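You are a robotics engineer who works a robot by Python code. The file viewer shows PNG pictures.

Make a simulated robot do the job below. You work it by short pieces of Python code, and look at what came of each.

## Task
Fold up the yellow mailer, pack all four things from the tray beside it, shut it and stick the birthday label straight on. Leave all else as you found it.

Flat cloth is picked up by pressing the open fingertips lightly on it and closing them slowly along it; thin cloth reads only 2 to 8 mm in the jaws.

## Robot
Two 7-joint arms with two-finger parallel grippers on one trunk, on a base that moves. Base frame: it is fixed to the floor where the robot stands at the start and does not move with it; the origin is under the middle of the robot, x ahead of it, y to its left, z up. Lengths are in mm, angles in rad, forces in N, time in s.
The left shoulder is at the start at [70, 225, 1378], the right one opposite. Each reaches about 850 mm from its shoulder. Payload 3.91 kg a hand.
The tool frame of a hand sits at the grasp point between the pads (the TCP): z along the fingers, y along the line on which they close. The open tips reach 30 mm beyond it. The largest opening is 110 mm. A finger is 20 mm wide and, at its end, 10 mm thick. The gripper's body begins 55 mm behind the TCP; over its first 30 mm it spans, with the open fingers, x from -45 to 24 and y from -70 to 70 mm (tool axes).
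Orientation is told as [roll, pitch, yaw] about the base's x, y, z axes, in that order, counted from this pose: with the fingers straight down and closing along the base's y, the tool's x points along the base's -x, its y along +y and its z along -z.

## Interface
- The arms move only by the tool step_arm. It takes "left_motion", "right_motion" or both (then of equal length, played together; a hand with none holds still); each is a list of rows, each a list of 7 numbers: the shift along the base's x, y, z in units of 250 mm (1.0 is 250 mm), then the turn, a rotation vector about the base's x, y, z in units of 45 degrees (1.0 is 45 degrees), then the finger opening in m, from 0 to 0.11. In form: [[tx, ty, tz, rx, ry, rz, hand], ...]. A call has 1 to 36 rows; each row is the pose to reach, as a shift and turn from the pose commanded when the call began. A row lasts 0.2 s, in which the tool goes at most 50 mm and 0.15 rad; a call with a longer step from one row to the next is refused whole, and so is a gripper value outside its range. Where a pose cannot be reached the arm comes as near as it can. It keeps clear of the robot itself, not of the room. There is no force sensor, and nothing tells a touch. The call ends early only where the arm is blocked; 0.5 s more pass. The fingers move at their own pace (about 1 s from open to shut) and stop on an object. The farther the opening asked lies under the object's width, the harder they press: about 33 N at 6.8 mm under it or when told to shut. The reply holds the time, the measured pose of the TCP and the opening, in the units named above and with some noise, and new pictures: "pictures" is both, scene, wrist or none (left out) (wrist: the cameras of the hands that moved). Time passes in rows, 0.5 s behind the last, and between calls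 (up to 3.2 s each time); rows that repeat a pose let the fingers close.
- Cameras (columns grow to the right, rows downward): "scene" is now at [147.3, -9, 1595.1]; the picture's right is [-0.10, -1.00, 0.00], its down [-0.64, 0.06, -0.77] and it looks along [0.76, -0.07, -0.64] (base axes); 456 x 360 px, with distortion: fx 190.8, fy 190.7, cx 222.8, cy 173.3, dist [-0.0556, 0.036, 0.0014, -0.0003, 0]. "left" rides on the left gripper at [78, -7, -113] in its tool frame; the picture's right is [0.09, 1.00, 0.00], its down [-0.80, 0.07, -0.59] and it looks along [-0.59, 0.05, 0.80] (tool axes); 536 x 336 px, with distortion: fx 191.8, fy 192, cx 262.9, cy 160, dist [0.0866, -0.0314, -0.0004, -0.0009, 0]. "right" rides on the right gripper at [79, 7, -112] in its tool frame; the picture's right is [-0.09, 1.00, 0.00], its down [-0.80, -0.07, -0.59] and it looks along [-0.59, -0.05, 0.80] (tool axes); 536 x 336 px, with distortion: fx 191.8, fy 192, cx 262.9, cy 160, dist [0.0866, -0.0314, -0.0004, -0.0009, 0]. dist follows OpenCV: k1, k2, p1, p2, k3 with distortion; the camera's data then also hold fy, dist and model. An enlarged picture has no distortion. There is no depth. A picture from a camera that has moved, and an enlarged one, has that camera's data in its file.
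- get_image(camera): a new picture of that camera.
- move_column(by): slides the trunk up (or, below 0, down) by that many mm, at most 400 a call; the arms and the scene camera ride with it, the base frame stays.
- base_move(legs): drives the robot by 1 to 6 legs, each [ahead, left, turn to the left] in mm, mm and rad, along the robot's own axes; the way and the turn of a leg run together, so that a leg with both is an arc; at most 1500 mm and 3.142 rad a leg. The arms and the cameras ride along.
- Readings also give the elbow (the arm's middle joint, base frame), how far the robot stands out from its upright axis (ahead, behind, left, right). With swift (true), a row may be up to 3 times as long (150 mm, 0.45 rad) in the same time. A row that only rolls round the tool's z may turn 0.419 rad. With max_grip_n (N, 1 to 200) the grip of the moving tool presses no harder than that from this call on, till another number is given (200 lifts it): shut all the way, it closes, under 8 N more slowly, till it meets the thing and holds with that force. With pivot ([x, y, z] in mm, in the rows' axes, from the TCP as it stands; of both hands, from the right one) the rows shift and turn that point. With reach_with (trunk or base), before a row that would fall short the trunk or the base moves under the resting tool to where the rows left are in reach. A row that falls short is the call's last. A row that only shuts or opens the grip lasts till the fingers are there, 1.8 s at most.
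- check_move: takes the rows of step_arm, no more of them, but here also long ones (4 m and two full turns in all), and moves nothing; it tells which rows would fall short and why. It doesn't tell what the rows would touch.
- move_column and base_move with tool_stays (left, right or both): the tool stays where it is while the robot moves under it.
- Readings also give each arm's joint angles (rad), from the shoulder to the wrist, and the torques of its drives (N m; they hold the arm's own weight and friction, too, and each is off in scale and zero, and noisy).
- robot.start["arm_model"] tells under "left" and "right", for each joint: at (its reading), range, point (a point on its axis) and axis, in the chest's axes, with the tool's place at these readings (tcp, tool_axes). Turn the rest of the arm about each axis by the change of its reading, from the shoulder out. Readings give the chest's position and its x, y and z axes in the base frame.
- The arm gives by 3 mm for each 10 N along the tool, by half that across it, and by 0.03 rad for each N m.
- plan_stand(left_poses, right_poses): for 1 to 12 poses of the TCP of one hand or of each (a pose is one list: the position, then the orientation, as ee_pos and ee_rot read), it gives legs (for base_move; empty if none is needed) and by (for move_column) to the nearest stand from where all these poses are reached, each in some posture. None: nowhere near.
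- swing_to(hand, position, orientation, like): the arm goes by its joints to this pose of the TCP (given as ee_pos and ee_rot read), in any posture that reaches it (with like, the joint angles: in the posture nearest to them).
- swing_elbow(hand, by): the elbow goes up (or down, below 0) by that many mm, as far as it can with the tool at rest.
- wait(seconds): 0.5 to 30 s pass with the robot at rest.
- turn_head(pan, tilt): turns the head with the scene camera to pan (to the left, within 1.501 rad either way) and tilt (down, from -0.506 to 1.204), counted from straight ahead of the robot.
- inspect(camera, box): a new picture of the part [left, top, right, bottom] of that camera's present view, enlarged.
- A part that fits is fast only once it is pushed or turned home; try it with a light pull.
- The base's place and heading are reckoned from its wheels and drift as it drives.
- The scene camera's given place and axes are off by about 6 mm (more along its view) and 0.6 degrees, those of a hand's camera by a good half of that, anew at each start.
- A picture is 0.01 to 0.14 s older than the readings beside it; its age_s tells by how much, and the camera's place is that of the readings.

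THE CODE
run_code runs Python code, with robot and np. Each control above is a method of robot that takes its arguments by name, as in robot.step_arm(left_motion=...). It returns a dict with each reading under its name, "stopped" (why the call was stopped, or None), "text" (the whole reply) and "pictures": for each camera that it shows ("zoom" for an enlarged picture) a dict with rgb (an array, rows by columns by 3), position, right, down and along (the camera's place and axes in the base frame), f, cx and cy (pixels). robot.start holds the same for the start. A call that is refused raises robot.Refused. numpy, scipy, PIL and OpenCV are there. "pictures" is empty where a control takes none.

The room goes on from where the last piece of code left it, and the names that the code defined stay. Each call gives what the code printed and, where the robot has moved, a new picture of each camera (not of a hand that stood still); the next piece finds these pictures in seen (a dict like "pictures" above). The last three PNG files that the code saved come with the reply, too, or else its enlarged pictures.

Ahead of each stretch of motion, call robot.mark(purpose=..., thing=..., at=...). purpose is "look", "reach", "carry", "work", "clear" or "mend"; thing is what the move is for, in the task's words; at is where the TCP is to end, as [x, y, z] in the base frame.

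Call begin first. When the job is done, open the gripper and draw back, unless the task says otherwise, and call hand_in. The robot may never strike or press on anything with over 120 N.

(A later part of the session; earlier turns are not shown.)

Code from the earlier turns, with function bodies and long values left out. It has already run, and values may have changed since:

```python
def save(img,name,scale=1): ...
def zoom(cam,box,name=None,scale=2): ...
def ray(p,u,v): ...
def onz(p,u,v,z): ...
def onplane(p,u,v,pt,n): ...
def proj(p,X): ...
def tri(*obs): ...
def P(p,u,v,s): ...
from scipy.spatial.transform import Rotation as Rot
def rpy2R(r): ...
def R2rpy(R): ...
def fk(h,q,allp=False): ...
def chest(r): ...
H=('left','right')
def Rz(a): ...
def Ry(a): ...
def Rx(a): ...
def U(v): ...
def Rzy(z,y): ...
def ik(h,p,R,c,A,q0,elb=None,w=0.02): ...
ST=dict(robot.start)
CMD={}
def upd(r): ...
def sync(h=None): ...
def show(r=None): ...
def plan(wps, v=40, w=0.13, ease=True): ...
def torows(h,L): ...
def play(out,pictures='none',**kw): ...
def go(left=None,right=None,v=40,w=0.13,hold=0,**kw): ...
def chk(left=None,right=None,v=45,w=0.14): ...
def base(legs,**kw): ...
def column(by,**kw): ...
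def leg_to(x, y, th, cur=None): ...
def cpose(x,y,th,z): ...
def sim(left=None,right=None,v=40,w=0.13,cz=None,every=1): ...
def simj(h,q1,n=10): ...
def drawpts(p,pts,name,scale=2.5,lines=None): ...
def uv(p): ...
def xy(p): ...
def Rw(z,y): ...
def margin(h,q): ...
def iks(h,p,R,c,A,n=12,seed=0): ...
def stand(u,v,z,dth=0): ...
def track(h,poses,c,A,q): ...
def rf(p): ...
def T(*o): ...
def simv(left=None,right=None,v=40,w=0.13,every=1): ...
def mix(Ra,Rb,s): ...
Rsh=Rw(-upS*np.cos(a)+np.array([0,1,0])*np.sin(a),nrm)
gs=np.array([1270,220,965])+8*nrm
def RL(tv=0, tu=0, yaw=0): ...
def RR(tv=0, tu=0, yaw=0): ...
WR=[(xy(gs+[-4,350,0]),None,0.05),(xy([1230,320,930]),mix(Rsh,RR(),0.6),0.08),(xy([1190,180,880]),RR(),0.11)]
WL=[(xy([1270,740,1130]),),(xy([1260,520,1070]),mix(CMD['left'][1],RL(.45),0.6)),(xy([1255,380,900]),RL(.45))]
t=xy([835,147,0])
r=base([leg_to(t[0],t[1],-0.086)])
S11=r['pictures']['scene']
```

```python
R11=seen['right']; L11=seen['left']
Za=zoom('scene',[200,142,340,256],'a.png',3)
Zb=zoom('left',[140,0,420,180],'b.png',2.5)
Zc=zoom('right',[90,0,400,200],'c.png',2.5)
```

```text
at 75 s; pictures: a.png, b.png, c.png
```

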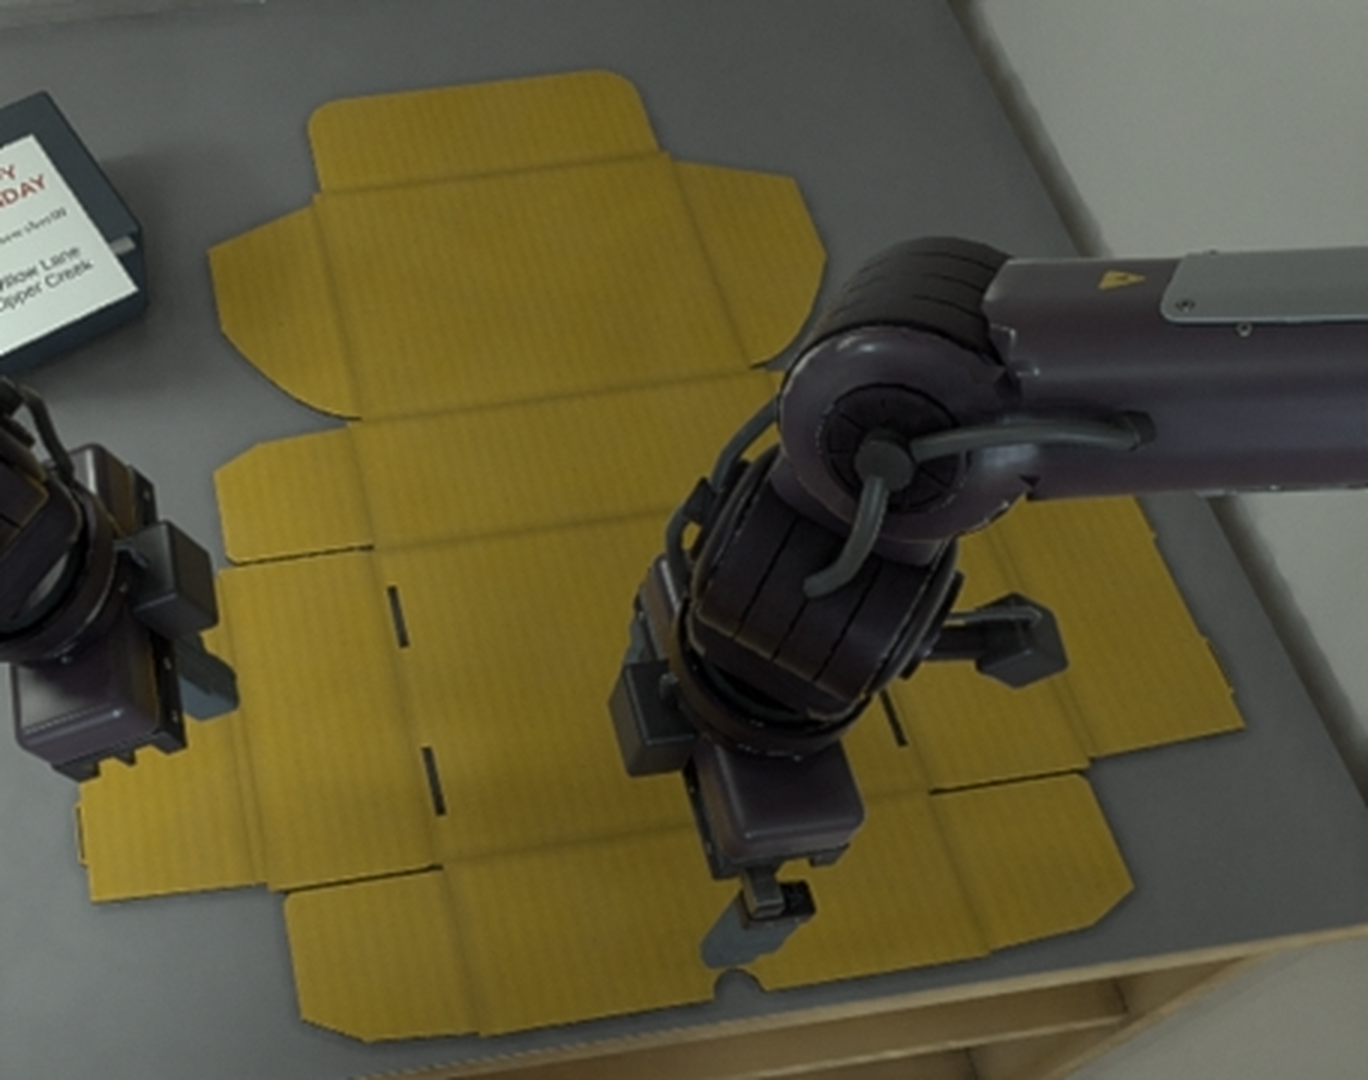

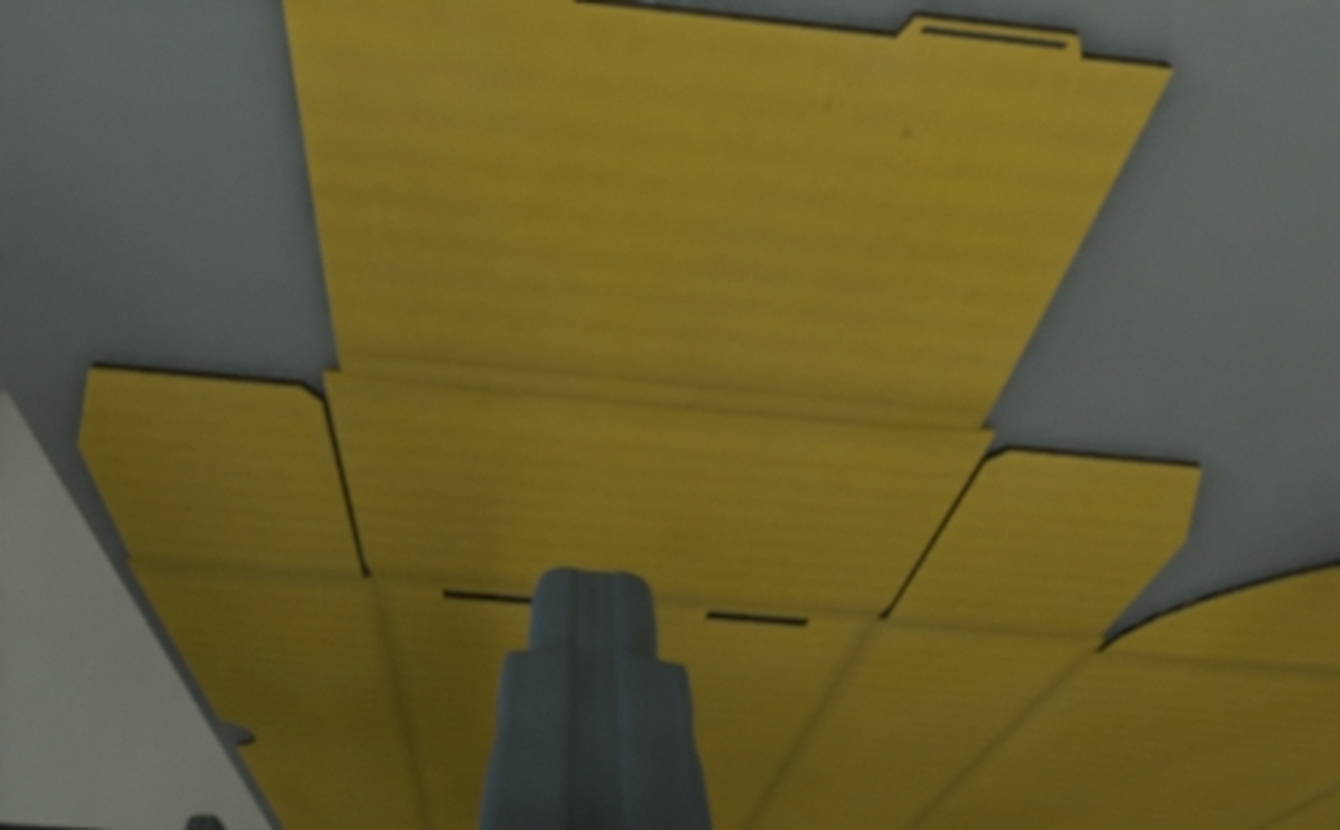

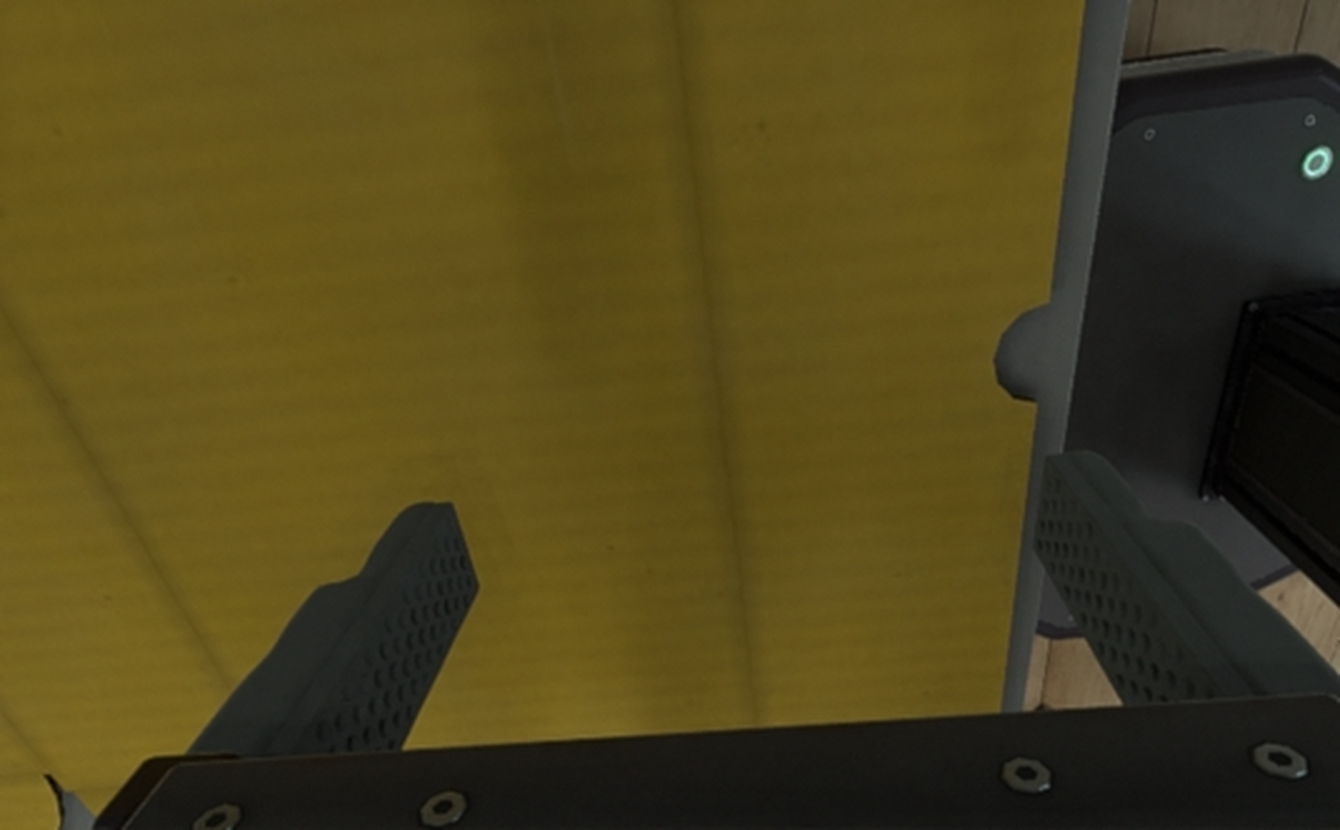

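```python
M=[('slotB far',(391,589),(807,622),None),('slotB near',(405,646),(708,615),None),('slotF near',(442,814),(444,594),None),('cutFL',(441,866),(367,575),None),('cutBL',(372,547),(883,617),None),
('wingcut',(360,418),(1100,650),(47,775)),('earFL',(301,1020),(92,366),None),('earBL',(214,469),(1200,465),None),('notch',(735,969),(254,740),(995,358)),('sideFL',(270,890),(324,371),None)]
for n,a,b,c_ in M:
    print(n,T(P(Za,*a,3),P(Zb,*b,2.5)), T(P(Zb,*b,2.5),P(Zc,*c_,2.5)) if c_ else '', T(P(Za,*a,3),P(Zc,*c_,2.5)) if c_ else '')
for z in (780,786,792):
    print(z)
    for n,a,b,c_ in M:
        print('  ',n,uv(onz(*P(Za,*a,3),z))[:2],uv(onz(*P(Zb,*b,2.5),z))[:2],uv(onz(*P(Zc,*c_,2.5),z))[:2] if c_ else '')
```

```text
slotB far (array([1338.2,    3.9,  805. ]), [1.0, 1.0])  
slotB near (array([1308.1,    2.8,  804.8]), [1.3, 1.3])  
slotF near (array([1227.6,    1.3,  803.7]), [0.9, 0.9])  
cutFL (array([1205.2,    6.2,  802.7]), [1.0, 1.0])  
cutBL (array([1360.8,    8.9,  804.8]), [1.8, 1.8])  
wingcut (array([1433.4,    1.8,  805.3]), [2.4, 2.4]) (array([1432.8,   -2.7,  799.7]), [2.2, 2.2]) (array([1440.8,    1.7,  793.1]), [2.4, 2.4])
earFL (array([1151.2,   75.8,  801.3]), [0.6, 0.6])  
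earBL (array([1413.1,   79.3,  805.1]), [2.8, 2.8])  
notch (array([1145.2, -108.3,  804. ]), [1.6, 1.6]) (array([1143.6, -108.2,  803.2]), [0.1, 0.1]) (array([1145.2, -108.8,  806.9]), [0.9, 0.9])
sideFL (array([1205.3,   81.7,  803.2]), [0.1, 0.1])  
780
   slotB far [1351.1   -0.1] [1348.8  -30. ] 
   slotB near [1320.2   -1.4] [1313.8  -30.6] 
   slotF near [1236.2   -2.9] [1222.   -30.8] 
   cutFL [1212.8    2.2] [1196.8  -23.6] 
   cutBL [1375.2    5.2] [1373.6  -23.6] 
   wingcut [1451.1   -1.7] [1456.4  -32.6] [1453.9   13.1]
   earFL [1155.7   74.9] [1137.6   55.5] 
   earBL [1430.4   78.7] [1432.5   56.5] 
   notch [1151.9 -116.4] [1127.3 -155.6] [1137.1 -100.7]
   sideFL [1212.3   80.3] [1197.4   60.9] 
786
   slotB far [1348.3    0.9] [1346.   -21.8] 
   slotB near [1317.6   -0.4] [1312.1  -22.3] 
   slotF near [1234.3   -2. ] [1223.3  -22.5] 
   cutFL [1211.     3.1] [1198.8  -15.5] 
   cutBL [1372.2    6.1] [1370.   -15.5] 
   wingcut [1447.5   -0.7] [1450.2  -24.3] [1446.4    7.9]
   earFL [1154.3   75.3] [1141.6   61.1] 
   earBL [1427.    79.1] [1427.   62.] 
   notch [1150.6 -114.5] [1131.6 -143.3] [1138.8 -102.6]
   sideFL [1210.5   80.7] [1199.5   66.3] 
792
   slotB far [1345.4    1.8] [1343.2  -13.5] 
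   slotB near [1315.     0.5] [1310.4  -14. ] 
   slotF near [1232.3   -1. ] [1224.5  -14.2] 
   cutFL [1209.3    4.1] [1200.8   -7.4] 
   cutBL [1369.2    7. ] [1366.4   -7.4] 
   wingcut [1443.9    0.2] [1444.   -15.9] [1438.9    2.7]
   earFL [1152.9   75.6] [1145.5   66.7] 
   earBL [1423.6   79.4] [1421.6   67.5] 
   notch [1149.3 -112.7] [1135.8 -131.1] [1140.4 -104.6]
   sideFL [1208.7   81. ] [1201.5   71.7]
at 75 s; pictures: none, as the robot has not moved
```

```python
ZB=803
pts=dict(cutFL=(441,866),cutFR=(931,792),cutBL=(372,547),slotFLn=(442,814),slotFLf=(426,748),slotBLn=(405,646),slotBLf=(391,589),slotFRn=(904,745),frontL=(479,1035),frontR=(987,955),notchL=(714,998),notchR=(762,988),earFL=(301,1020),earFLb=(365,1041),earFR=(1133,886),
 wingcutL=(360,418),wingcutR=(752,369),backTL=(346,427),lidTL=(314,195),lidTR=(670,153),tuckL=(321,193),tuckR=(661,153),tuckT1=(350,98),tuckT2=(590,70),wingL1=(209,251),wingL2=(223,330),wingR1=(797,178),wingR2=(825,252),
 sideFL=(270,890),inFL=(92,902),sideFR=(1089,768),inFR=(1244,728),sideBL=(218,572),crF=(620,840),crB=(600,522),crL=(560,393),cnt1=(420,1070),cnt2=(1360,926),cntR=(1300,660))
B0={n:uv(onz(*P(Za,*a,3),ZB if not n.startswith('cnt') else 800)) for n,a in pts.items()}
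for n,v in B0.items(): print(n,v[:2])
for n,a in dict(edge1=(1083,10),edge2=(1003,705),cr1=(680,10),cr2=(757,720),cnt1=(1120,60),cnt2=(1065,445),crB1=(5,310),crB2=(230,680)).items(): print('R',n,uv(onz(*P(Zc,*a,2.5),ZB if n[:2]!='cn' else 800))[:2])
```

```text
cutFL [1206.     5.7]
cutFR [1210.  -219.1]
cutBL [1363.7    8.7]
slotFLn [1228.7    0.8]
slotFLf [1259.7    2. ]
slotBLn [1310.3    2.3]
slotBLf [1340.3    3.5]
slotFRn [1232.7 -214.7]
frontL [1134.9    3.8]
frontR [1138.5 -217.6]
notchL [1136.5  -97.2]
notchR [1137.8 -118.5]
earFL [1150.4   76.3]
earFLb [1138.8   51.2]
earFR [1158.2 -291.5]
wingcutL [1437.4    2. ]
wingcutR [1440.2 -206.6]
backTL [1433.   10.]
lidTL [1585.2    2.7]
lidTR [1589.  -203.8]
tuckL [1586.2   -1.4]
tuckR [1589.6 -198.7]
tuckT1 [1654.2  -29.4]
tuckT2 [1657.4 -174.1]
wingL1 [1553.9   66. ]
wingL2 [1500.9   64.9]
wingR1 [1561.7 -270. ]
wingR2 [1509.1 -268.9]
sideFL [1205.4   81.6]
inFL [1210.4  158.9]
sideFR [1211.3 -294. ]
inFR [1220.2 -372.2]
sideBL [1360.1   85.2]
crF [1207.  -75.]
crB [1362.6 -105.4]
crL [1438.8 -103.5]
cnt1 [1125.3   30.4]
cnt2 [1129.8 -383. ]
cntR [1249.5 -415.6]
R edge1 [1133.5 -167.5]
R edge2 [1132.1   -7.7]
R cr1 [1204.2 -174.1]
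R cr2 [1203.8   -8.7]
R cnt1 [1124.6 -159.5]
R cnt2 [1124.2  -85.1]
R crB1 [1353.4 -137.7]
R crB2 [1351.5  -37.6]
at 75 s; pictures: none, as the robot has not moved
```

```python
def tcp(tip,R,oy=0,ox=0):  # TCP (base frame) for a tip point (room frame) lying at tool (ox,oy,30)
    return xy(tip)-R@np.array([ox,oy,30.])
def tipnow(h,oy=0,ox=0):
    R=rpy2R(ST[h+'_ee_rot']); return uv(np.array(ST[h+'_ee_pos'])+R@np.array([ox,oy,30.]))
def sh(r=None):
    if r is not None and r.get('stopped'): print('STOPPED',r['stopped'])
    for h in H:
        p=np.array(ST[h+'_ee_pos']); R=rpy2R(ST[h+'_ee_rot'])
        print(h[0],'tcp',uv(p),'tip',tipnow(h),'open',ST[h+'_opening'],'err',uv(p-CMD[h][0]),'rot err',uv(Rot.from_matrix(R@CMD[h][1].T).as_rotvec())*1000,'elb',uv(ST[h+'_elbow']))
        print('   q',ST[h+'_joint angles'],'tau',ST[h+'_joint torques'])
    print('t',ST['t'],'chest',uv(ST['chest position']),'out',ST['stands out'])
BY=0.012  # blank yaw in room frame
RLh=RL(0.17,0,BY); RRf=RR(0.0,0.09,BY)
WL=[(tcp([1275,10,835],RLh),RLh),(tcp([1275,-20,812],RLh),RLh)]
WR=[(tcp([1125,-140,830],RRf,25),RRf,0.05),(tcp([1126,-150,810],RRf,25),RRf,0.05)]
simv(left=WL,right=WR,every=2); chk(left=WL,right=WR)
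```

```text
l 0 [1269.8   80.6  887.8] [1.15, 0.21, -1.86, 1.33, -0.79, -0.12, 1.02] 0.0 0.000 elb [1175.1  411.6 1261. ] w [1270.1  146.9 1065.8]
l 2 [1275.    15.1  864.6] [1.12, -0.19, -1.9, 0.88, -0.96, -0.11, 1.07] 0.0 0.000 elb [1166.9  291.2 1253.6] w [1275.    47.3 1051.8]
l 3 [1275.   -14.9  841.6] [1.04, -0.37, -1.95, 0.58, -0.93, -0.04, 0.99] 0.0 0.000 elb [1140.   240.3 1240.8] w [1275.    17.3 1028.8]
r 0 [1184.2 -105.9  872.1] [1.14, 0.98, -1.96, 1.85, -0.87, -0.44, 0.78] 0.0 0.000 elb [1081.9 -324.5 1302. ] w [1178.8 -105.8 1062. ]
r 2 [1147.2 -139.7  862.1] [1.09, 1.15, -2.04, 1.94, -0.67, -0.53, 0.61] 0.0 0.000 elb [1040.9 -351.6 1312. ] w [1130.2 -139.6 1051.4]
r 3 [1148.2 -149.7  842.1] [1.06, 1.12, -2.05, 1.88, -0.6, -0.51, 0.56] 0.0 0.000 elb [1042.8 -348.7 1305.3] w [1131.2 -149.6 1031.4]
4 rows: left hand would fall short: row 4 (row 4: the arm would meet the robot's body; short by 7.0 mm and 0.0 rad; the last pose is in reach with the trunk moved by -50.0 mm; with reach_with the robot looks for a place from which the rows are in reach)
at 75 s; pictures: scene
```

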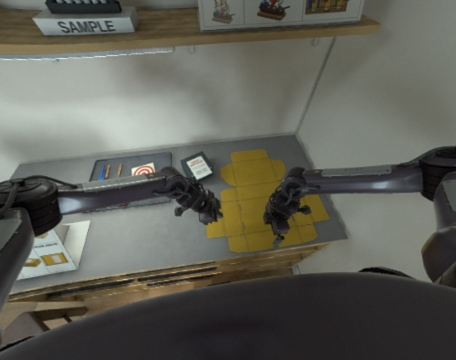

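```python
RLf=RL(0.10,0.09,BY); RRh=RR(0.0,0.1,BY)
RLf=RL(0.0,0.09,BY)
WL=[(tcp([1130,20,845],RLf,-25),RLf,0.05),(tcp([1126,-20,810],RLf,-25),RLf,0.05)]
WR=[(tcp([1255,-135,840],RRh),RRh,0.0),(tcp([1280,-165,812],RRh),RRh,0.0)]
simv(left=WL+[(tcp([1230,-20,860],RLf,-25),)],right=WR+[(None,)],every=2); chk(left=WL+[(tcp([1230,-20,860],RLf,-25),)],right=WR+[(None,)])
print(uv(onz(*P(S11,868,597,2.5),800)),uv(onz(*P(S11,738,336,2.5),800)),uv(onz(*P(S11,748,684,2.5),0)))
```

```text
l 0 [1238.4   90.1  893.8] [1.15, 0.28, -1.87, 1.49, -0.8, -0.24, 1.07] 0.0 0.000 elb [1171.   431.3 1261.7] w [1234.5  152.9 1073.1]
l 2 [1180.9   43.6  882.7] [1.11, -0.02, -1.9, 1.4, -1.04, -0.44, 1.35] 0.0 0.000 elb [1172.4  343.6 1247.2] w [1168.1   64.9 1071. ]
l 4 [1150.2    0.3  859.6] [1.02, -0.27, -1.94, 1.15, -1.14, -0.48, 1.42] 0.0 0.000 elb [1146.7  267.5 1231.9] w [1133.1    0.4 1048.8]
l 6 [1182.9  -19.7  858.8] [1.03, -0.36, -1.94, 0.95, -1.12, -0.4, 1.32] 0.0 0.000 elb [1139.9  243.3 1238.2] w [1165.7  -19.6 1048. ]
l 8 [1252.2  -19.7  892.1] [1.06, -0.37, -1.75, 0.76, -1.18, -0.42, 1.09] 0.0 0.000 elb [1144.4  239.4 1248.9] w [1235.1  -19.6 1081.3]
r 0 [1215.  -100.5  875.3] [1.17, 0.92, -1.93, 1.77, -0.92, -0.38, 0.79] 0.0 0.000 elb [1097.5 -312.4 1301. ] w [1210.6 -100.4 1065.2]
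r 2 [1239.7 -123.5  871.7] [1.17, 0.95, -1.94, 1.71, -0.85, -0.37, 0.69] 0.0 0.000 elb [1091.6 -318.5 1305.1] w [1225.6 -123.4 1061.1]
r 4 [1264.5 -150.   855.9] [1.16, 0.95, -1.95, 1.6, -0.78, -0.31, 0.59] 0.0 0.000 elb [1091.9 -317.2 1302.1] w [1245.6 -149.9 1044.9]
r 6 [1277.  -165.   841.9] [1.14, 0.92, -1.96, 1.5, -0.74, -0.26, 0.54] 0.0 0.000 elb [1095.5 -312.3 1296.7] w [1258.1 -164.9 1030.9]
r 8 [1277.  -165.   841.9] [1.14, 0.92, -1.96, 1.5, -0.74, -0.26, 0.54] 0.0 0.000 elb [1095.5 -312.3 1296.7] w [1258.1 -164.9 1030.9]
9 rows: left hand would fall short: row 6, 7, 8, 9 (row 6: the arm would meet the robot's body; short by 18.0 mm and 0.0 rad; the last pose is in reach with the trunk moved by -250.0 mm; with reach_with the robot looks for a place from which the rows are in reach)
[1132.  -407.6  800. ] [1750.5 -407.2  800. ] [1100.6 -464.3    0. ]
at 75 s; pictures: scene
```

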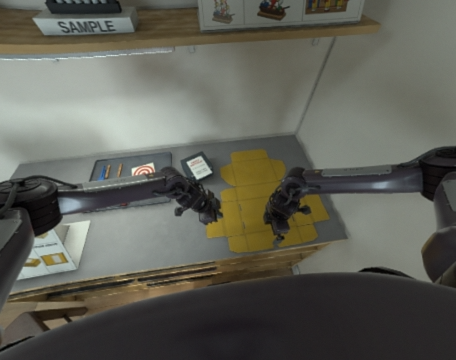

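```python
def evalstand(su,sv,sz,dth,tasks):
    c,A=stand(su,sv,sz,dth)
    for n,h,p,R in tasks:
        q,e,er,pts=ik(h,p,R,c,A,np.array(ST[h+'_joint angles']))
        print('  ',n,np.round(q,2).tolist(),'%.1f %.3f'%(e,er),'elb',uv(pts[3]))
tasks=[('Lfront0','left',tcp([1126,-25,800],RLf,-25),RLf),('Lfront1','left',tcp([1240,-25,850],RLf,-25),RLf),('Rhold','right',tcp([1280,-165,800],RRh),RRh),
('Lhold','left',tcp([1275,-20,800],RL(.2)),RL(.2)),('Rfront','right',tcp([1126,-160,800],RRf,25),RRf),
('Rtuck','right',tcp([1600,-110,800],RR(0,-0.05),-25),RR(0,-0.05)),('Rtuck2','right',tcp([1660,-110,800],RR(0,-0.05),-25),RR(0,-0.05)),('Ltuck','left',tcp([1600,-60,800],RL(0,-0.05),25),RL(0,-0.05))]
for s in [(841,138,1385,-0.3),(841,100,1330,-0.3),(850,80,1250,-0.2)]:
    print(s); evalstand(*s,tasks)
```

```text
(841, 138, 1385, -0.3)
   Lfront0 [0.98, -0.04, -1.9, 1.23, -1.09, -0.54, 1.57] 0.0 0.000 elb [1200.1  229.3 1215.6]
   Lfront1 [1.17, 0.01, -1.87, 1.13, -1.12, -0.32, 1.44] 0.0 0.000 elb [1232.8  235.8 1265.6]
   Rhold [1.17, 0.42, -1.98, 1.15, -0.82, -0.16, 0.44] 0.0 0.000 elb [1054.5 -275.2 1269.7]
   Lhold [1.06, 0.15, -1.85, 1.09, -0.83, -0.21, 1.18] 0.0 0.000 elb [1229.5  280.7 1234.8]
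   Rfront [1.12, 0.73, -2.02, 1.64, -0.75, -0.42, 0.49] 0.0 0.000 elb [ 985.  -338.3 1276.9]
   Rtuck [1.18, -0.23, -2.54, 0.19, -0.62, 0.58, 0.72] 136.1 0.284 elb [1115.   -98.4 1260.6]
   Rtuck2 [1.19, -0.23, -2.54, 0.18, -0.57, 0.56, 0.75] 178.1 0.351 elb [1116.9  -98.8 1264.8]
   Ltuck [1.17, -0.22, -2.54, 0.19, -0.61, 0.6, 1.33] 123.7 0.258 elb [1201.7  182.  1258.4]
(841, 100, 1330, -0.3)
   Lfront0 [1.12, 0.09, -1.91, 1.55, -1.2, -0.52, 1.77] 0.0 0.000 elb [1234.   223.5 1196.2]
   Lfront1 [1.3, 0.18, -1.85, 1.44, -1.21, -0.3, 1.57] 0.0 0.000 elb [1258.7  242.3 1247.3]
   Rhold [1.25, 0.45, -1.91, 1.34, -0.96, -0.23, 0.56] 0.0 0.000 elb [1058.5 -321.3 1236.8]
   Lhold [1.16, 0.34, -1.83, 1.4, -0.91, -0.25, 1.28] 0.0 0.000 elb [1251.2  295.9 1212.7]
   Rfront [1.19, 0.73, -1.95, 1.81, -0.93, -0.47, 0.67] 0.0 0.000 elb [ 993.5 -377.3 1236.7]
   Rtuck [1.26, -0.29, -2.54, 0.21, -0.69, 0.63, 0.75] 117.9 0.267 elb [1124.  -122.6 1228.1]
   Rtuck2 [1.27, -0.28, -2.54, 0.2, -0.63, 0.61, 0.78] 159.3 0.340 elb [1125.  -124.  1230.7]
   Ltuck [1.25, -0.19, -2.54, 0.21, -0.69, 0.68, 1.27] 91.7 0.212 elb [1215.4  149.3 1224. ]
(850, 80, 1250, -0.2)
   Lfront0 [1.32, 0.04, -1.88, 1.76, -1.33, -0.38, 1.94] 0.0 0.000 elb [1246.6  223.  1172. ]
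   Lfront1 [1.47, 0.14, -1.81, 1.59, -1.33, -0.19, 1.66] 0.0 0.000 elb [1260.1  250.8 1217.4]
   Rhold [1.36, 0.66, -1.82, 1.67, -1.13, -0.27, 0.76] 0.0 0.000 elb [1077.5 -368.7 1195.5]
   Lhold [1.31, 0.34, -1.79, 1.58, -1.07, -0.21, 1.39] 0.0 0.000 elb [1253.3  310.6 1174.2]
   Rfront [1.31, 0.9, -1.88, 2.11, -1.14, -0.47, 0.93] 0.0 0.000 elb [1019.6 -410.9 1192.7]
   Rtuck [1.38, -0.23, -2.54, 0.26, -0.82, 0.74, 0.76] 76.6 0.198 elb [1166.  -131.9 1182.2]
   Rtuck2 [1.38, -0.22, -2.54, 0.23, -0.73, 0.72, 0.79] 115.6 0.281 elb [1166.1 -134.1 1182. ]
   Ltuck [1.38, -0.27, -2.54, 0.26, -0.8, 0.75, 1.21] 75.9 0.195 elb [1217.6  141.4 1182.4]
at 75 s; pictures: none, as the robot has not moved
```

```python
robot.mark(purpose='reach',thing='yellow mailer, front wall',at=list(tcp([1126,-25,810],RLf,-25)))
r=base([[0,0,-0.3]],tool_stays='both'); sh(r); print(ST['robot x, y, heading'])
WL=[(tcp([1130,20,845],RLf,-25),RLf,0.05),(tcp([1126,-25,812],RLf,-25),RLf,0.05)]
WR=[(tcp([1255,-135,840],RRh),RRh,0.0),(tcp([1280,-165,814],RRh),RRh,0.0)]
simv(left=WL+[(tcp([1230,-20,860],RLf,-25),)],right=WR+[(None,)],every=2); chk(left=WL+[(tcp([1230,-20,860],RLf,-25),)],right=WR+[(None,)])
```

```text
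l tcp [1266.5  115.4  900.7] tip [1266.3  102.4  873.7] open 0.1 err [0. 0. 0.] rot err [0. 0. 0.] elb [1215.3  473.5 1280.4]
   q [1.107, 0.803, -1.84, 1.745, -0.597, -0.199, 1.018] tau [11.63, 1.33, 8.56, 4.86, 0.79, 0.13, 0.07]
r tcp [1202.3  -85.6  877.1] tip [1202.3  -85.7  847.1] open 109.9 err [0. 0. 0.] rot err [0. 0. 0.] elb [1050.  -290.9 1276.2]
   q [1.173, 0.513, -1.871, 1.567, -1.065, -0.344, 0.745] tau [16.79, 1.75, 5.72, 2.23, 0.14, 0.16, -0.09]
t 77.8 chest [ 847.6  136.3 1386. ] out [491.0, 265.0, 502.0, 430.0]
[849.9, 56.5, -0.372]
l 0 [1237.9   91.6  894.8] [1.11, 0.66, -1.84, 1.74, -0.71, -0.35, 1.16] 0.0 0.000 elb [1228.1  438.5 1270.9] w [1234.1  154.3 1074.2]
l 2 [1180.8   44.1  883. ] [1.08, 0.32, -1.84, 1.64, -1.04, -0.55, 1.5] 0.0 0.000 elb [1235.3  338.3 1244.4] w [1167.9   65.4 1071.4]
l 4 [1150.2   -2.2  860.6] [1.02, 0.03, -1.85, 1.38, -1.17, -0.57, 1.62] 0.0 0.000 elb [1211.4  257.  1224.7] w [1133.    -2.2 1049.9]
l 6 [1182.9  -23.   860.1] [1.05, -0.02, -1.84, 1.24, -1.15, -0.5, 1.53] 0.0 0.000 elb [1210.   240.8 1231.6] w [1165.7  -23.  1049.4]
l 8 [1252.2  -19.7  892.1] [1.14, 0.02, -1.78, 1.17, -1.18, -0.4, 1.42] 0.0 0.000 elb [1228.   249.1 1257.9] w [1235.   -19.7 1081.4]
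r 0 [1214.8  -98.   875.3] [1.18, 0.52, -1.88, 1.51, -1.03, -0.32, 0.68] 0.0 0.000 elb [1048.4 -291.8 1278.1] w [1210.3  -97.6 1065.3]
r 2 [1239.6 -122.7  871.7] [1.19, 0.54, -1.89, 1.45, -0.96, -0.31, 0.59] 0.0 0.000 elb [1045.1 -297.2 1281.8] w [1225.4 -122.4 1061.2]
r 4 [1264.5 -150.   856.9] [1.18, 0.52, -1.9, 1.32, -0.89, -0.25, 0.48] 0.0 0.000 elb [1047.  -293.4 1278.5] w [1245.5 -149.9 1045.9]
r 6 [1277.  -165.   843.9] [1.17, 0.49, -1.91, 1.21, -0.86, -0.2, 0.43] 0.0 0.000 elb [1051.1 -285.9 1273. ] w [1258.  -164.9 1032.9]
r 8 [1277.  -165.   843.9] [1.17, 0.49, -1.91, 1.21, -0.86, -0.2, 0.43] 0.0 0.000 elb [1051.1 -285.9 1273. ] w [1258.  -164.9 1032.9]
9 rows: every row is in reach
at 78 s; pictures: scene
```

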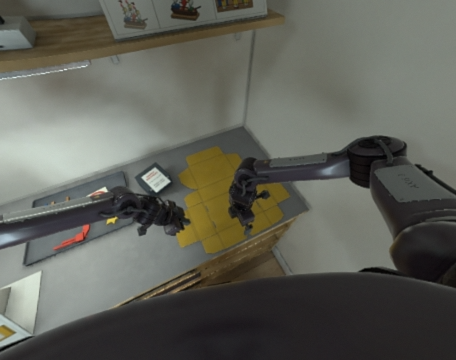

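```python
WL2=WL+[(None,)]; WR2=WR+[(tcp([1280,-165,801],RRh),)]
r=go(left=WL2,right=WR2,v=[35,25,5]); sh(r)
```

```text
l tcp [1148.   -26.8  843.7] tip [1150.7  -26.8  813.8] open 50.2 err [-0.2 -2.1 -0.4] rot err [ 1.1  0.  -1.2] elb [1196.2  237.  1213.4]
   q [0.974, -0.042, -1.848, 1.255, -1.136, -0.585, 1.564] tau [11.53, -4.56, 7.77, 4.96, 0.12, -0.29, 0.08]
r tcp [1275.8 -166.6  832.5] tip [1278.8 -166.5  802.6] open 0.1 err [-1.2 -1.6  1.6] rot err [ 3.2  0.  -0.7] elb [1049.4 -281.3 1268.5]
   q [1.134, 0.492, -1.892, 1.203, -0.848, -0.22, 0.408] tau [17.13, 1.4, 4.76, 0.46, 0.51, -0.03, -0.16]
t 80.9 chest [ 846.5  135.  1386.3] out [556.0, 265.0, 281.0, 429.0]
at 81 s; pictures: scene, right, left
```

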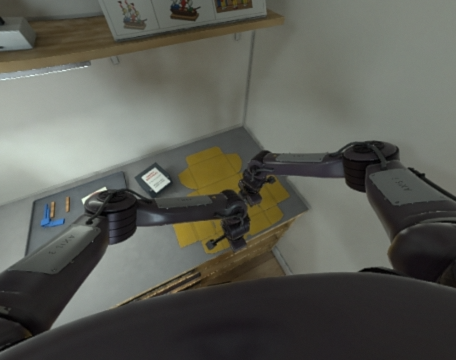

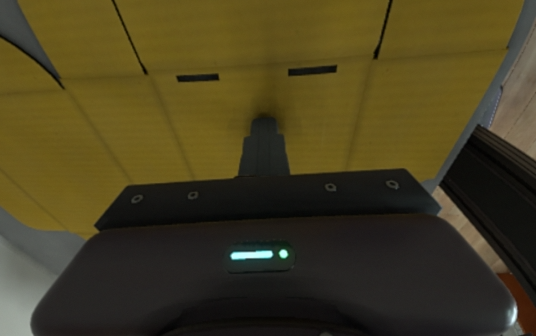

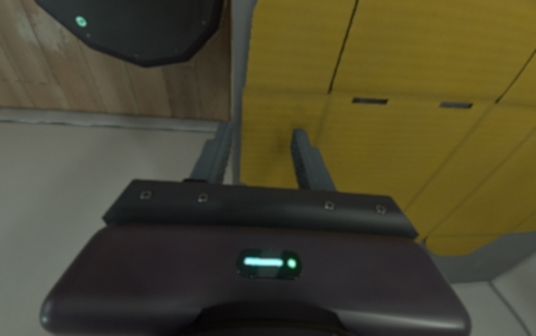

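```python
L12=seen['left']; R12=seen['right']
Zb=zoom('left',[160,60,380,190],'b.png',2.2)
Za=zoom('scene',[175,175,305,270],'a.png',2.5)
```

```text
at 81 s; pictures: b.png, a.png
```

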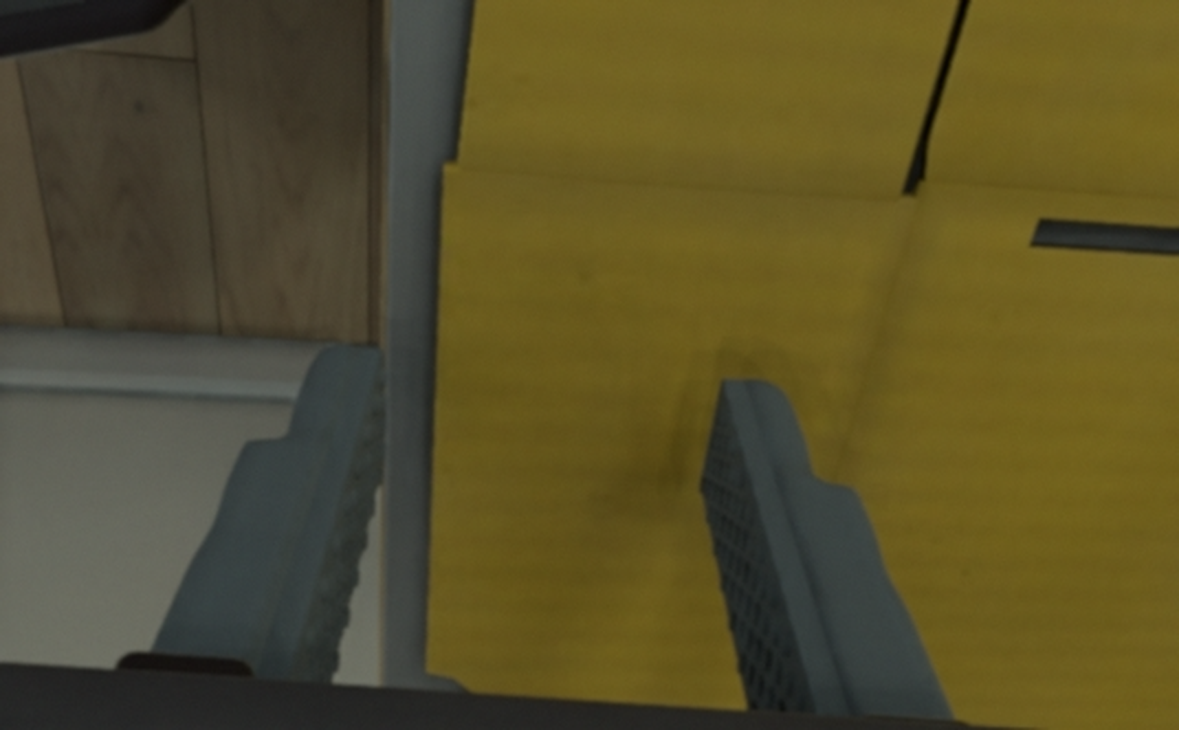

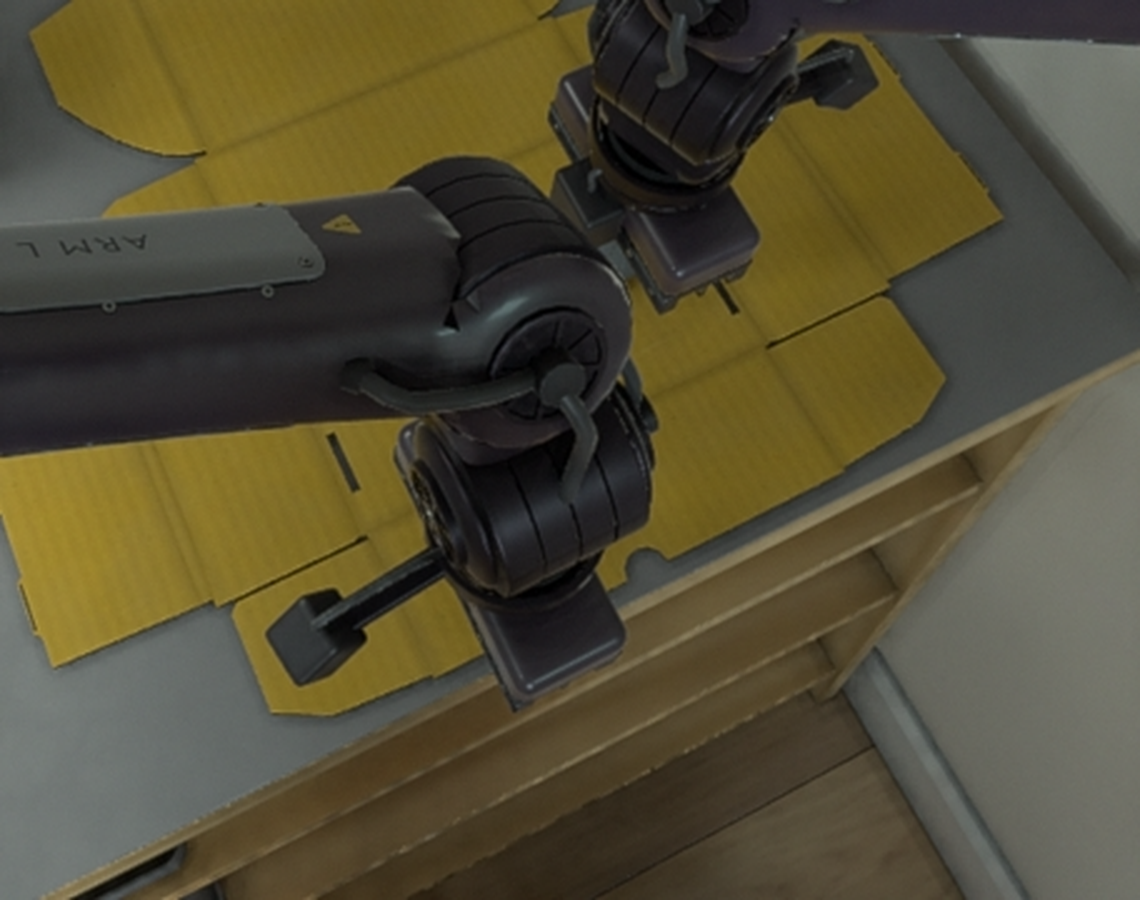

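```python
def toolpt(h,p): 
    R=rpy2R(ST[h+'_ee_rot']); return np.array(ST[h+'_ee_pos'])+R@np.array(p,float)
def px(p,X,s): return (proj(p,X)+.5)*s-.5
print(px(Zb,[toolpt('left',[x,y,30]) for y in(-25.1,25.1) for x in(10,-10)],2.2))
for a in [(443,165),(436,420),(427,672),(915,197),(845,470)]: print(a,uv(onz(*P(Zb,*a,2.2),802)))
print('cnt',uv(onz(*P(Zb,386,400,2.2),800)))
print(tipnow('left',-25))
for a in [(146,73),(376,58),(218,77),(289,72),(350,167),(195,178),(64,88)]: print(a,uv(onz(R12,*a,802)))
```

```text
[[376.3 331.1]
 [377.5 448.2]
 [714.2 359.1]
 [691.7 472.3]]
(443, 165) [1134.6    4.7  802. ]
(436, 420) [1135.  -37.  802.]
(427, 672) [1135.3  -94.1  802. ]
(915, 197) [1205.8    5.2  802. ]
(845, 470) [1208.2  -43.6  802. ]
cnt [1126.7  -34.7  800. ]
[1125.8  -27.1  811.6]
(146, 73) [1360.1 -216.3  802. ]
(376, 58) [1205.9 -217.   802. ]
(218, 77) [1308.3 -212.   802. ]
(289, 72) [1258.6 -212.8  802. ]
(350, 167) [1204.3 -130.9  802. ]
(195, 178) [1354.8 -115.4  802. ]
(64, 88) [1430.5 -207.8  802. ]
at 81 s; pictures: none, as the robot has not moved
```

```python
robot.mark(purpose='work',thing='fold up the front wall',at=list(tcp([1150,-25,842],RLf,-25)))
def Lp(u,z,R=None): 
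    R=RLf if R is None else R
    return (tcp([u,-25,z],R,-25),R)
WL=[Lp(1129,803),Lp(1131,799.8),Lp(1135.8,799.8)]
WR=[(tcp([1280,-165,799],RRh),),(None,),(None,)]
r=go(left=WL,right=WR,v=[6,3,2.5]); sh(r)
Zb=zoom('left',[160,60,380,190],'b.png',2.2)
```

```text
l tcp [1153.3  -25.8  833. ] tip [1155.7  -25.7  803.1] open 51.0 err [-4.7 -1.1  1.1] rot err [ 3.  11.  -5.1] elb [1194.5  237.7 1210.6]
   q [0.963, -0.047, -1.857, 1.201, -1.1, -0.555, 1.506] tau [14.7, -3.5, 7.89, 2.1, 0.71, -1.58, 0.18]
r tcp [1275.7 -166.5  832.2] tip [1278.7 -166.5  802.4] open 0.1 err [-1.4 -1.5  3.3] rot err [ 1.2 -2.  -0.7] elb [1046.2 -285.  1265.5]
   q [1.133, 0.489, -1.892, 1.192, -0.845, -0.216, 0.405] tau [15.1, 1.49, 3.36, 0.09, 0.44, 0.16, -0.12]
t 82.5 chest [ 844.7  134.5 1387.1] out [556.0, 265.0, 281.0, 427.0]
at 83 s; pictures: scene, left, b.png
```

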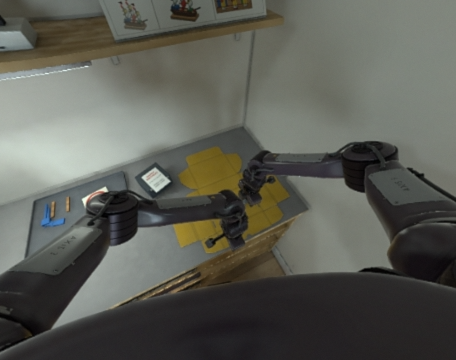

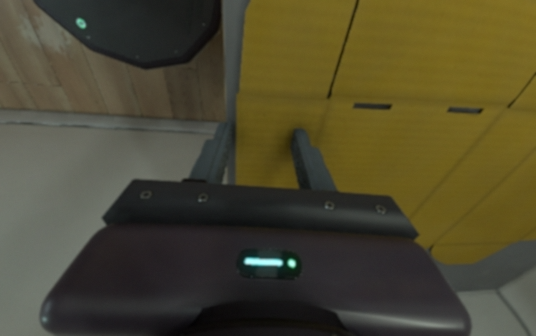

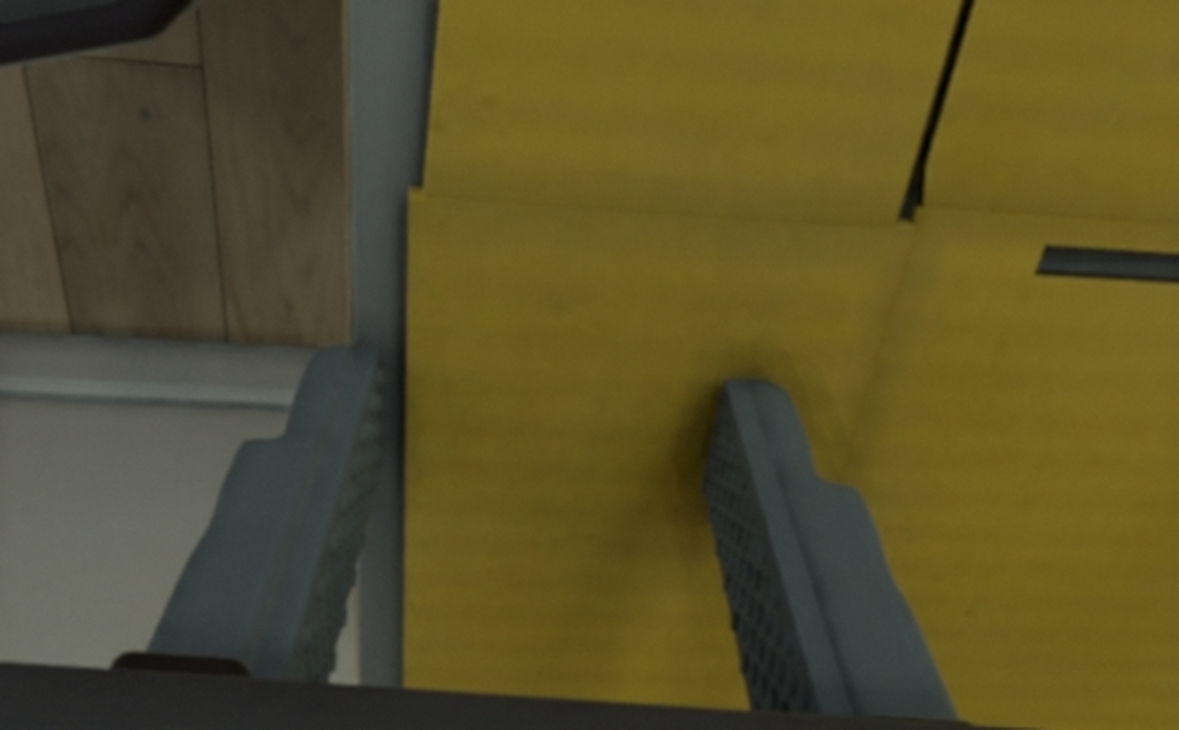

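```python
RLf=RL(0.0,0.04,BY)
r=go(left=[Lp(1132,801.6),Lp(1135.8,800.9)],v=[3,2]); sh(r); print(tipnow('left',-25))
Zb=zoom('left',[200,90,320,160],'b.png',2.2)
```

```text
l tcp [1158.9  -25.2  830.1] tip [1160.1  -25.1  800.1] open 50.3 err [-0.7 -0.5 -1.8] rot err [ 3.5  0.  -0.2] elb [1194.2  237.3 1212.3]
   q [0.963, -0.04, -1.838, 1.178, -1.105, -0.51, 1.48] tau [13.21, -3.46, 7.56, 3.63, 0.21, -0.65, 0.06]
r tcp [1275.9 -166.6  832.2] tip [1278.9 -166.5  802.4] open 0.1 err [-1.1 -1.6  3.3] rot err [ 3.2 -1.  -2.7] elb [1046.2 -285.  1265.5]
   q [1.133, 0.489, -1.89, 1.196, -0.846, -0.218, 0.405] tau [15.09, 1.77, 3.66, 0.68, 0.45, 0.02, -0.08]
t 83.4 chest [ 844.1  135.4 1387.5] out [556.0, 265.0, 281.0, 428.0]
[1135.1  -25.4  799.1]
at 83 s; pictures: scene, left, b.png
```

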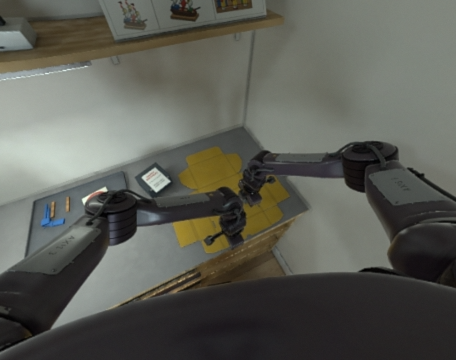

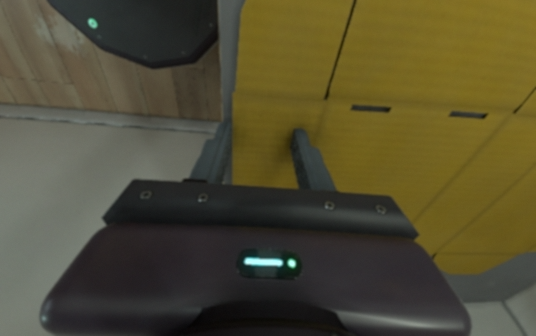

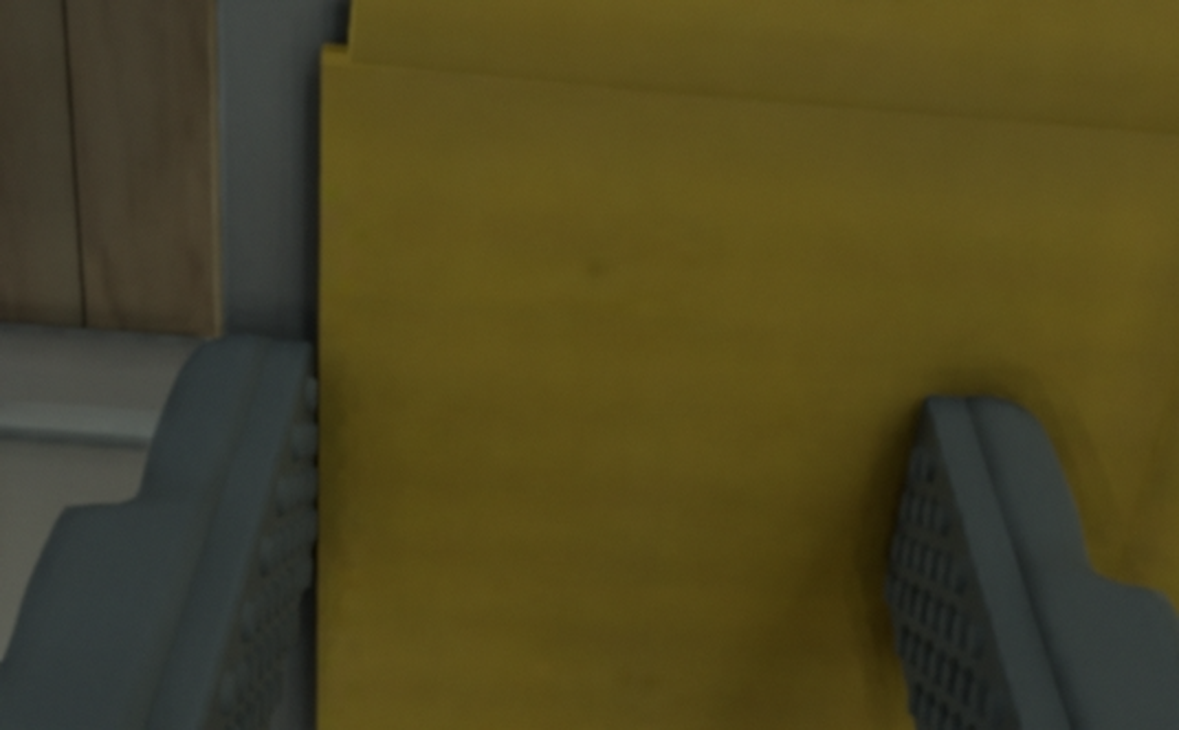

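```python
Cu=1205.5
W=[Lp(1137.6,800.9)]+[Lp(Cu-r_*np.cos(np.radians(a)),800.9+r_*np.sin(np.radians(a))) for a,r_ in [(3,67.6),(8,67.5),(16,67.5),(26,67.5),(38,67.5)]]
r=go(left=W,v=14); sh(r)
Za=zoom('scene',[175,175,305,270],'a.png',2.5)
```

```text
l tcp [1176.1  -24.4  872.9] tip [1177.4  -24.4  842.9] open 50.2 err [ 0.   0.3 -0.5] rot err [ 2.5 -2.   1.8] elb [1215.4  245.9 1232.9]
   q [1.044, -0.002, -1.792, 1.276, -1.203, -0.483, 1.546] tau [13.49, -3.77, 8.6, 5.12, -0.03, -0.2, 0.15]
r tcp [1277.  -165.7  833.6] tip [1280.  -165.6  803.8] open 0.1 err [-0.  -0.7  4.7] rot err [ 3.2 -2.  -1.7] elb [1049.2 -286.3 1265.5]
   q [1.133, 0.492, -1.89, 1.199, -0.846, -0.22, 0.407] tau [14.61, 1.96, 3.24, 0.26, 0.43, 0.07, -0.15]
t 85.3 chest [ 845.7  134.5 1386.3] out [557.0, 265.0, 281.0, 428.0]
at 85 s; pictures: scene, left, a.png
```

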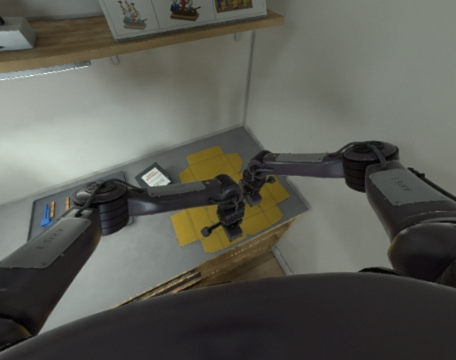

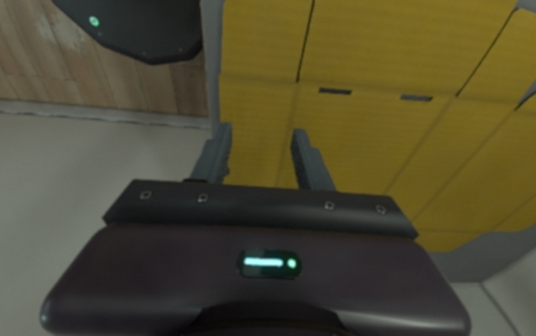

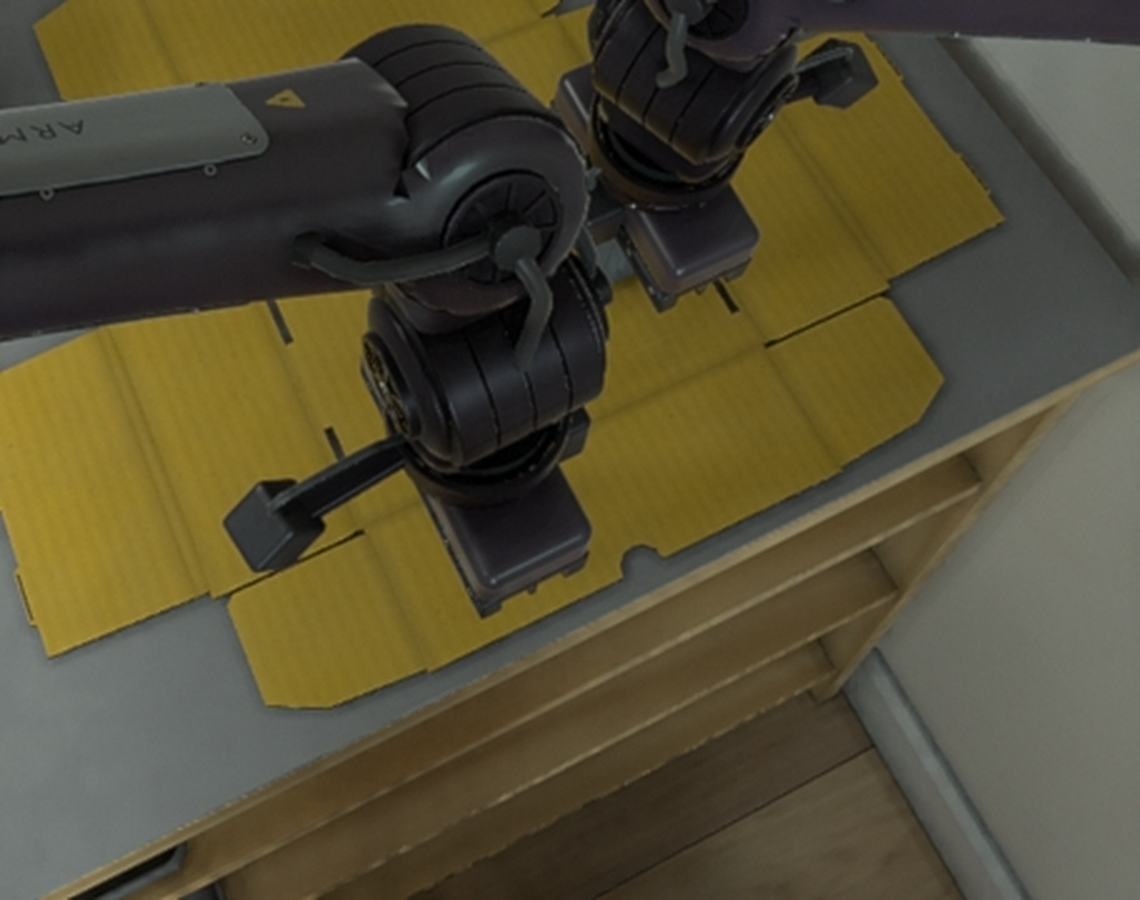

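```python
robot.mark(purpose='mend',thing='draw the front wall over the counter edge',at=list(tcp([1247,-160,800],RRh)))
RLf=RL(0.0,0.52,0.0)
WL=[Lp(1120,845,RL(0,0.25)),Lp(1092,825)]
WR=[(tcp([1264,-163,800],RRh),),(tcp([1245,-160,800],RRh),)]
chk(left=WL+[Lp(1092,786),Lp(1118,786),Lp(1210,845)],right=WR+[(None,)]*3)
simv(left=WL+[Lp(1092,786),Lp(1118,786),Lp(1210,845)],every=2)
```

```text
9 rows: every row is in reach
l 0 [1156.4  -24.9  876.8] [1.04, -0.03, -1.83, 1.34, -1.22, -0.61, 1.65] 0.0 0.000 elb [1206.2  236.4 1231. ] w [1129.   -24.9 1064.8]
l 2 [1124.1  -25.   874.7] [0.99, -0.14, -1.92, 1.37, -1.3, -0.84, 1.86] 0.0 0.000 elb [1185.7  210.  1220.1] w [1060.8  -25.  1053.7]
l 4 [1098.8  -25.   863.5] [0.89, -0.27, -2.02, 1.28, -1.41, -1.04, 2.05] 0.0 0.000 elb [1150.1  181.3 1202.2] w [1004.4  -25.  1028.3]
l 6 [1124.8  -25.   824.5] [0.92, -0.27, -2.13, 1.17, -1.16, -0.95, 1.88] 0.0 0.000 elb [1153.1  181.5 1205.1] w [1030.4  -25.   989.3]
l 8 [1186.1  -25.   863.8] [1.06, -0.17, -2.06, 1.27, -1.19, -0.87, 1.83] 0.0 0.000 elb [1190.9  198.4 1236.8] w [1091.7  -25.  1028.6]
l 9 [1216.8  -25.   883.5] [1.13, -0.13, -2.03, 1.3, -1.19, -0.83, 1.79] 0.0 0.000 elb [1206.1  207.3 1253.3] w [1122.4  -25.  1048.3]
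at 85 s; pictures: scene
```

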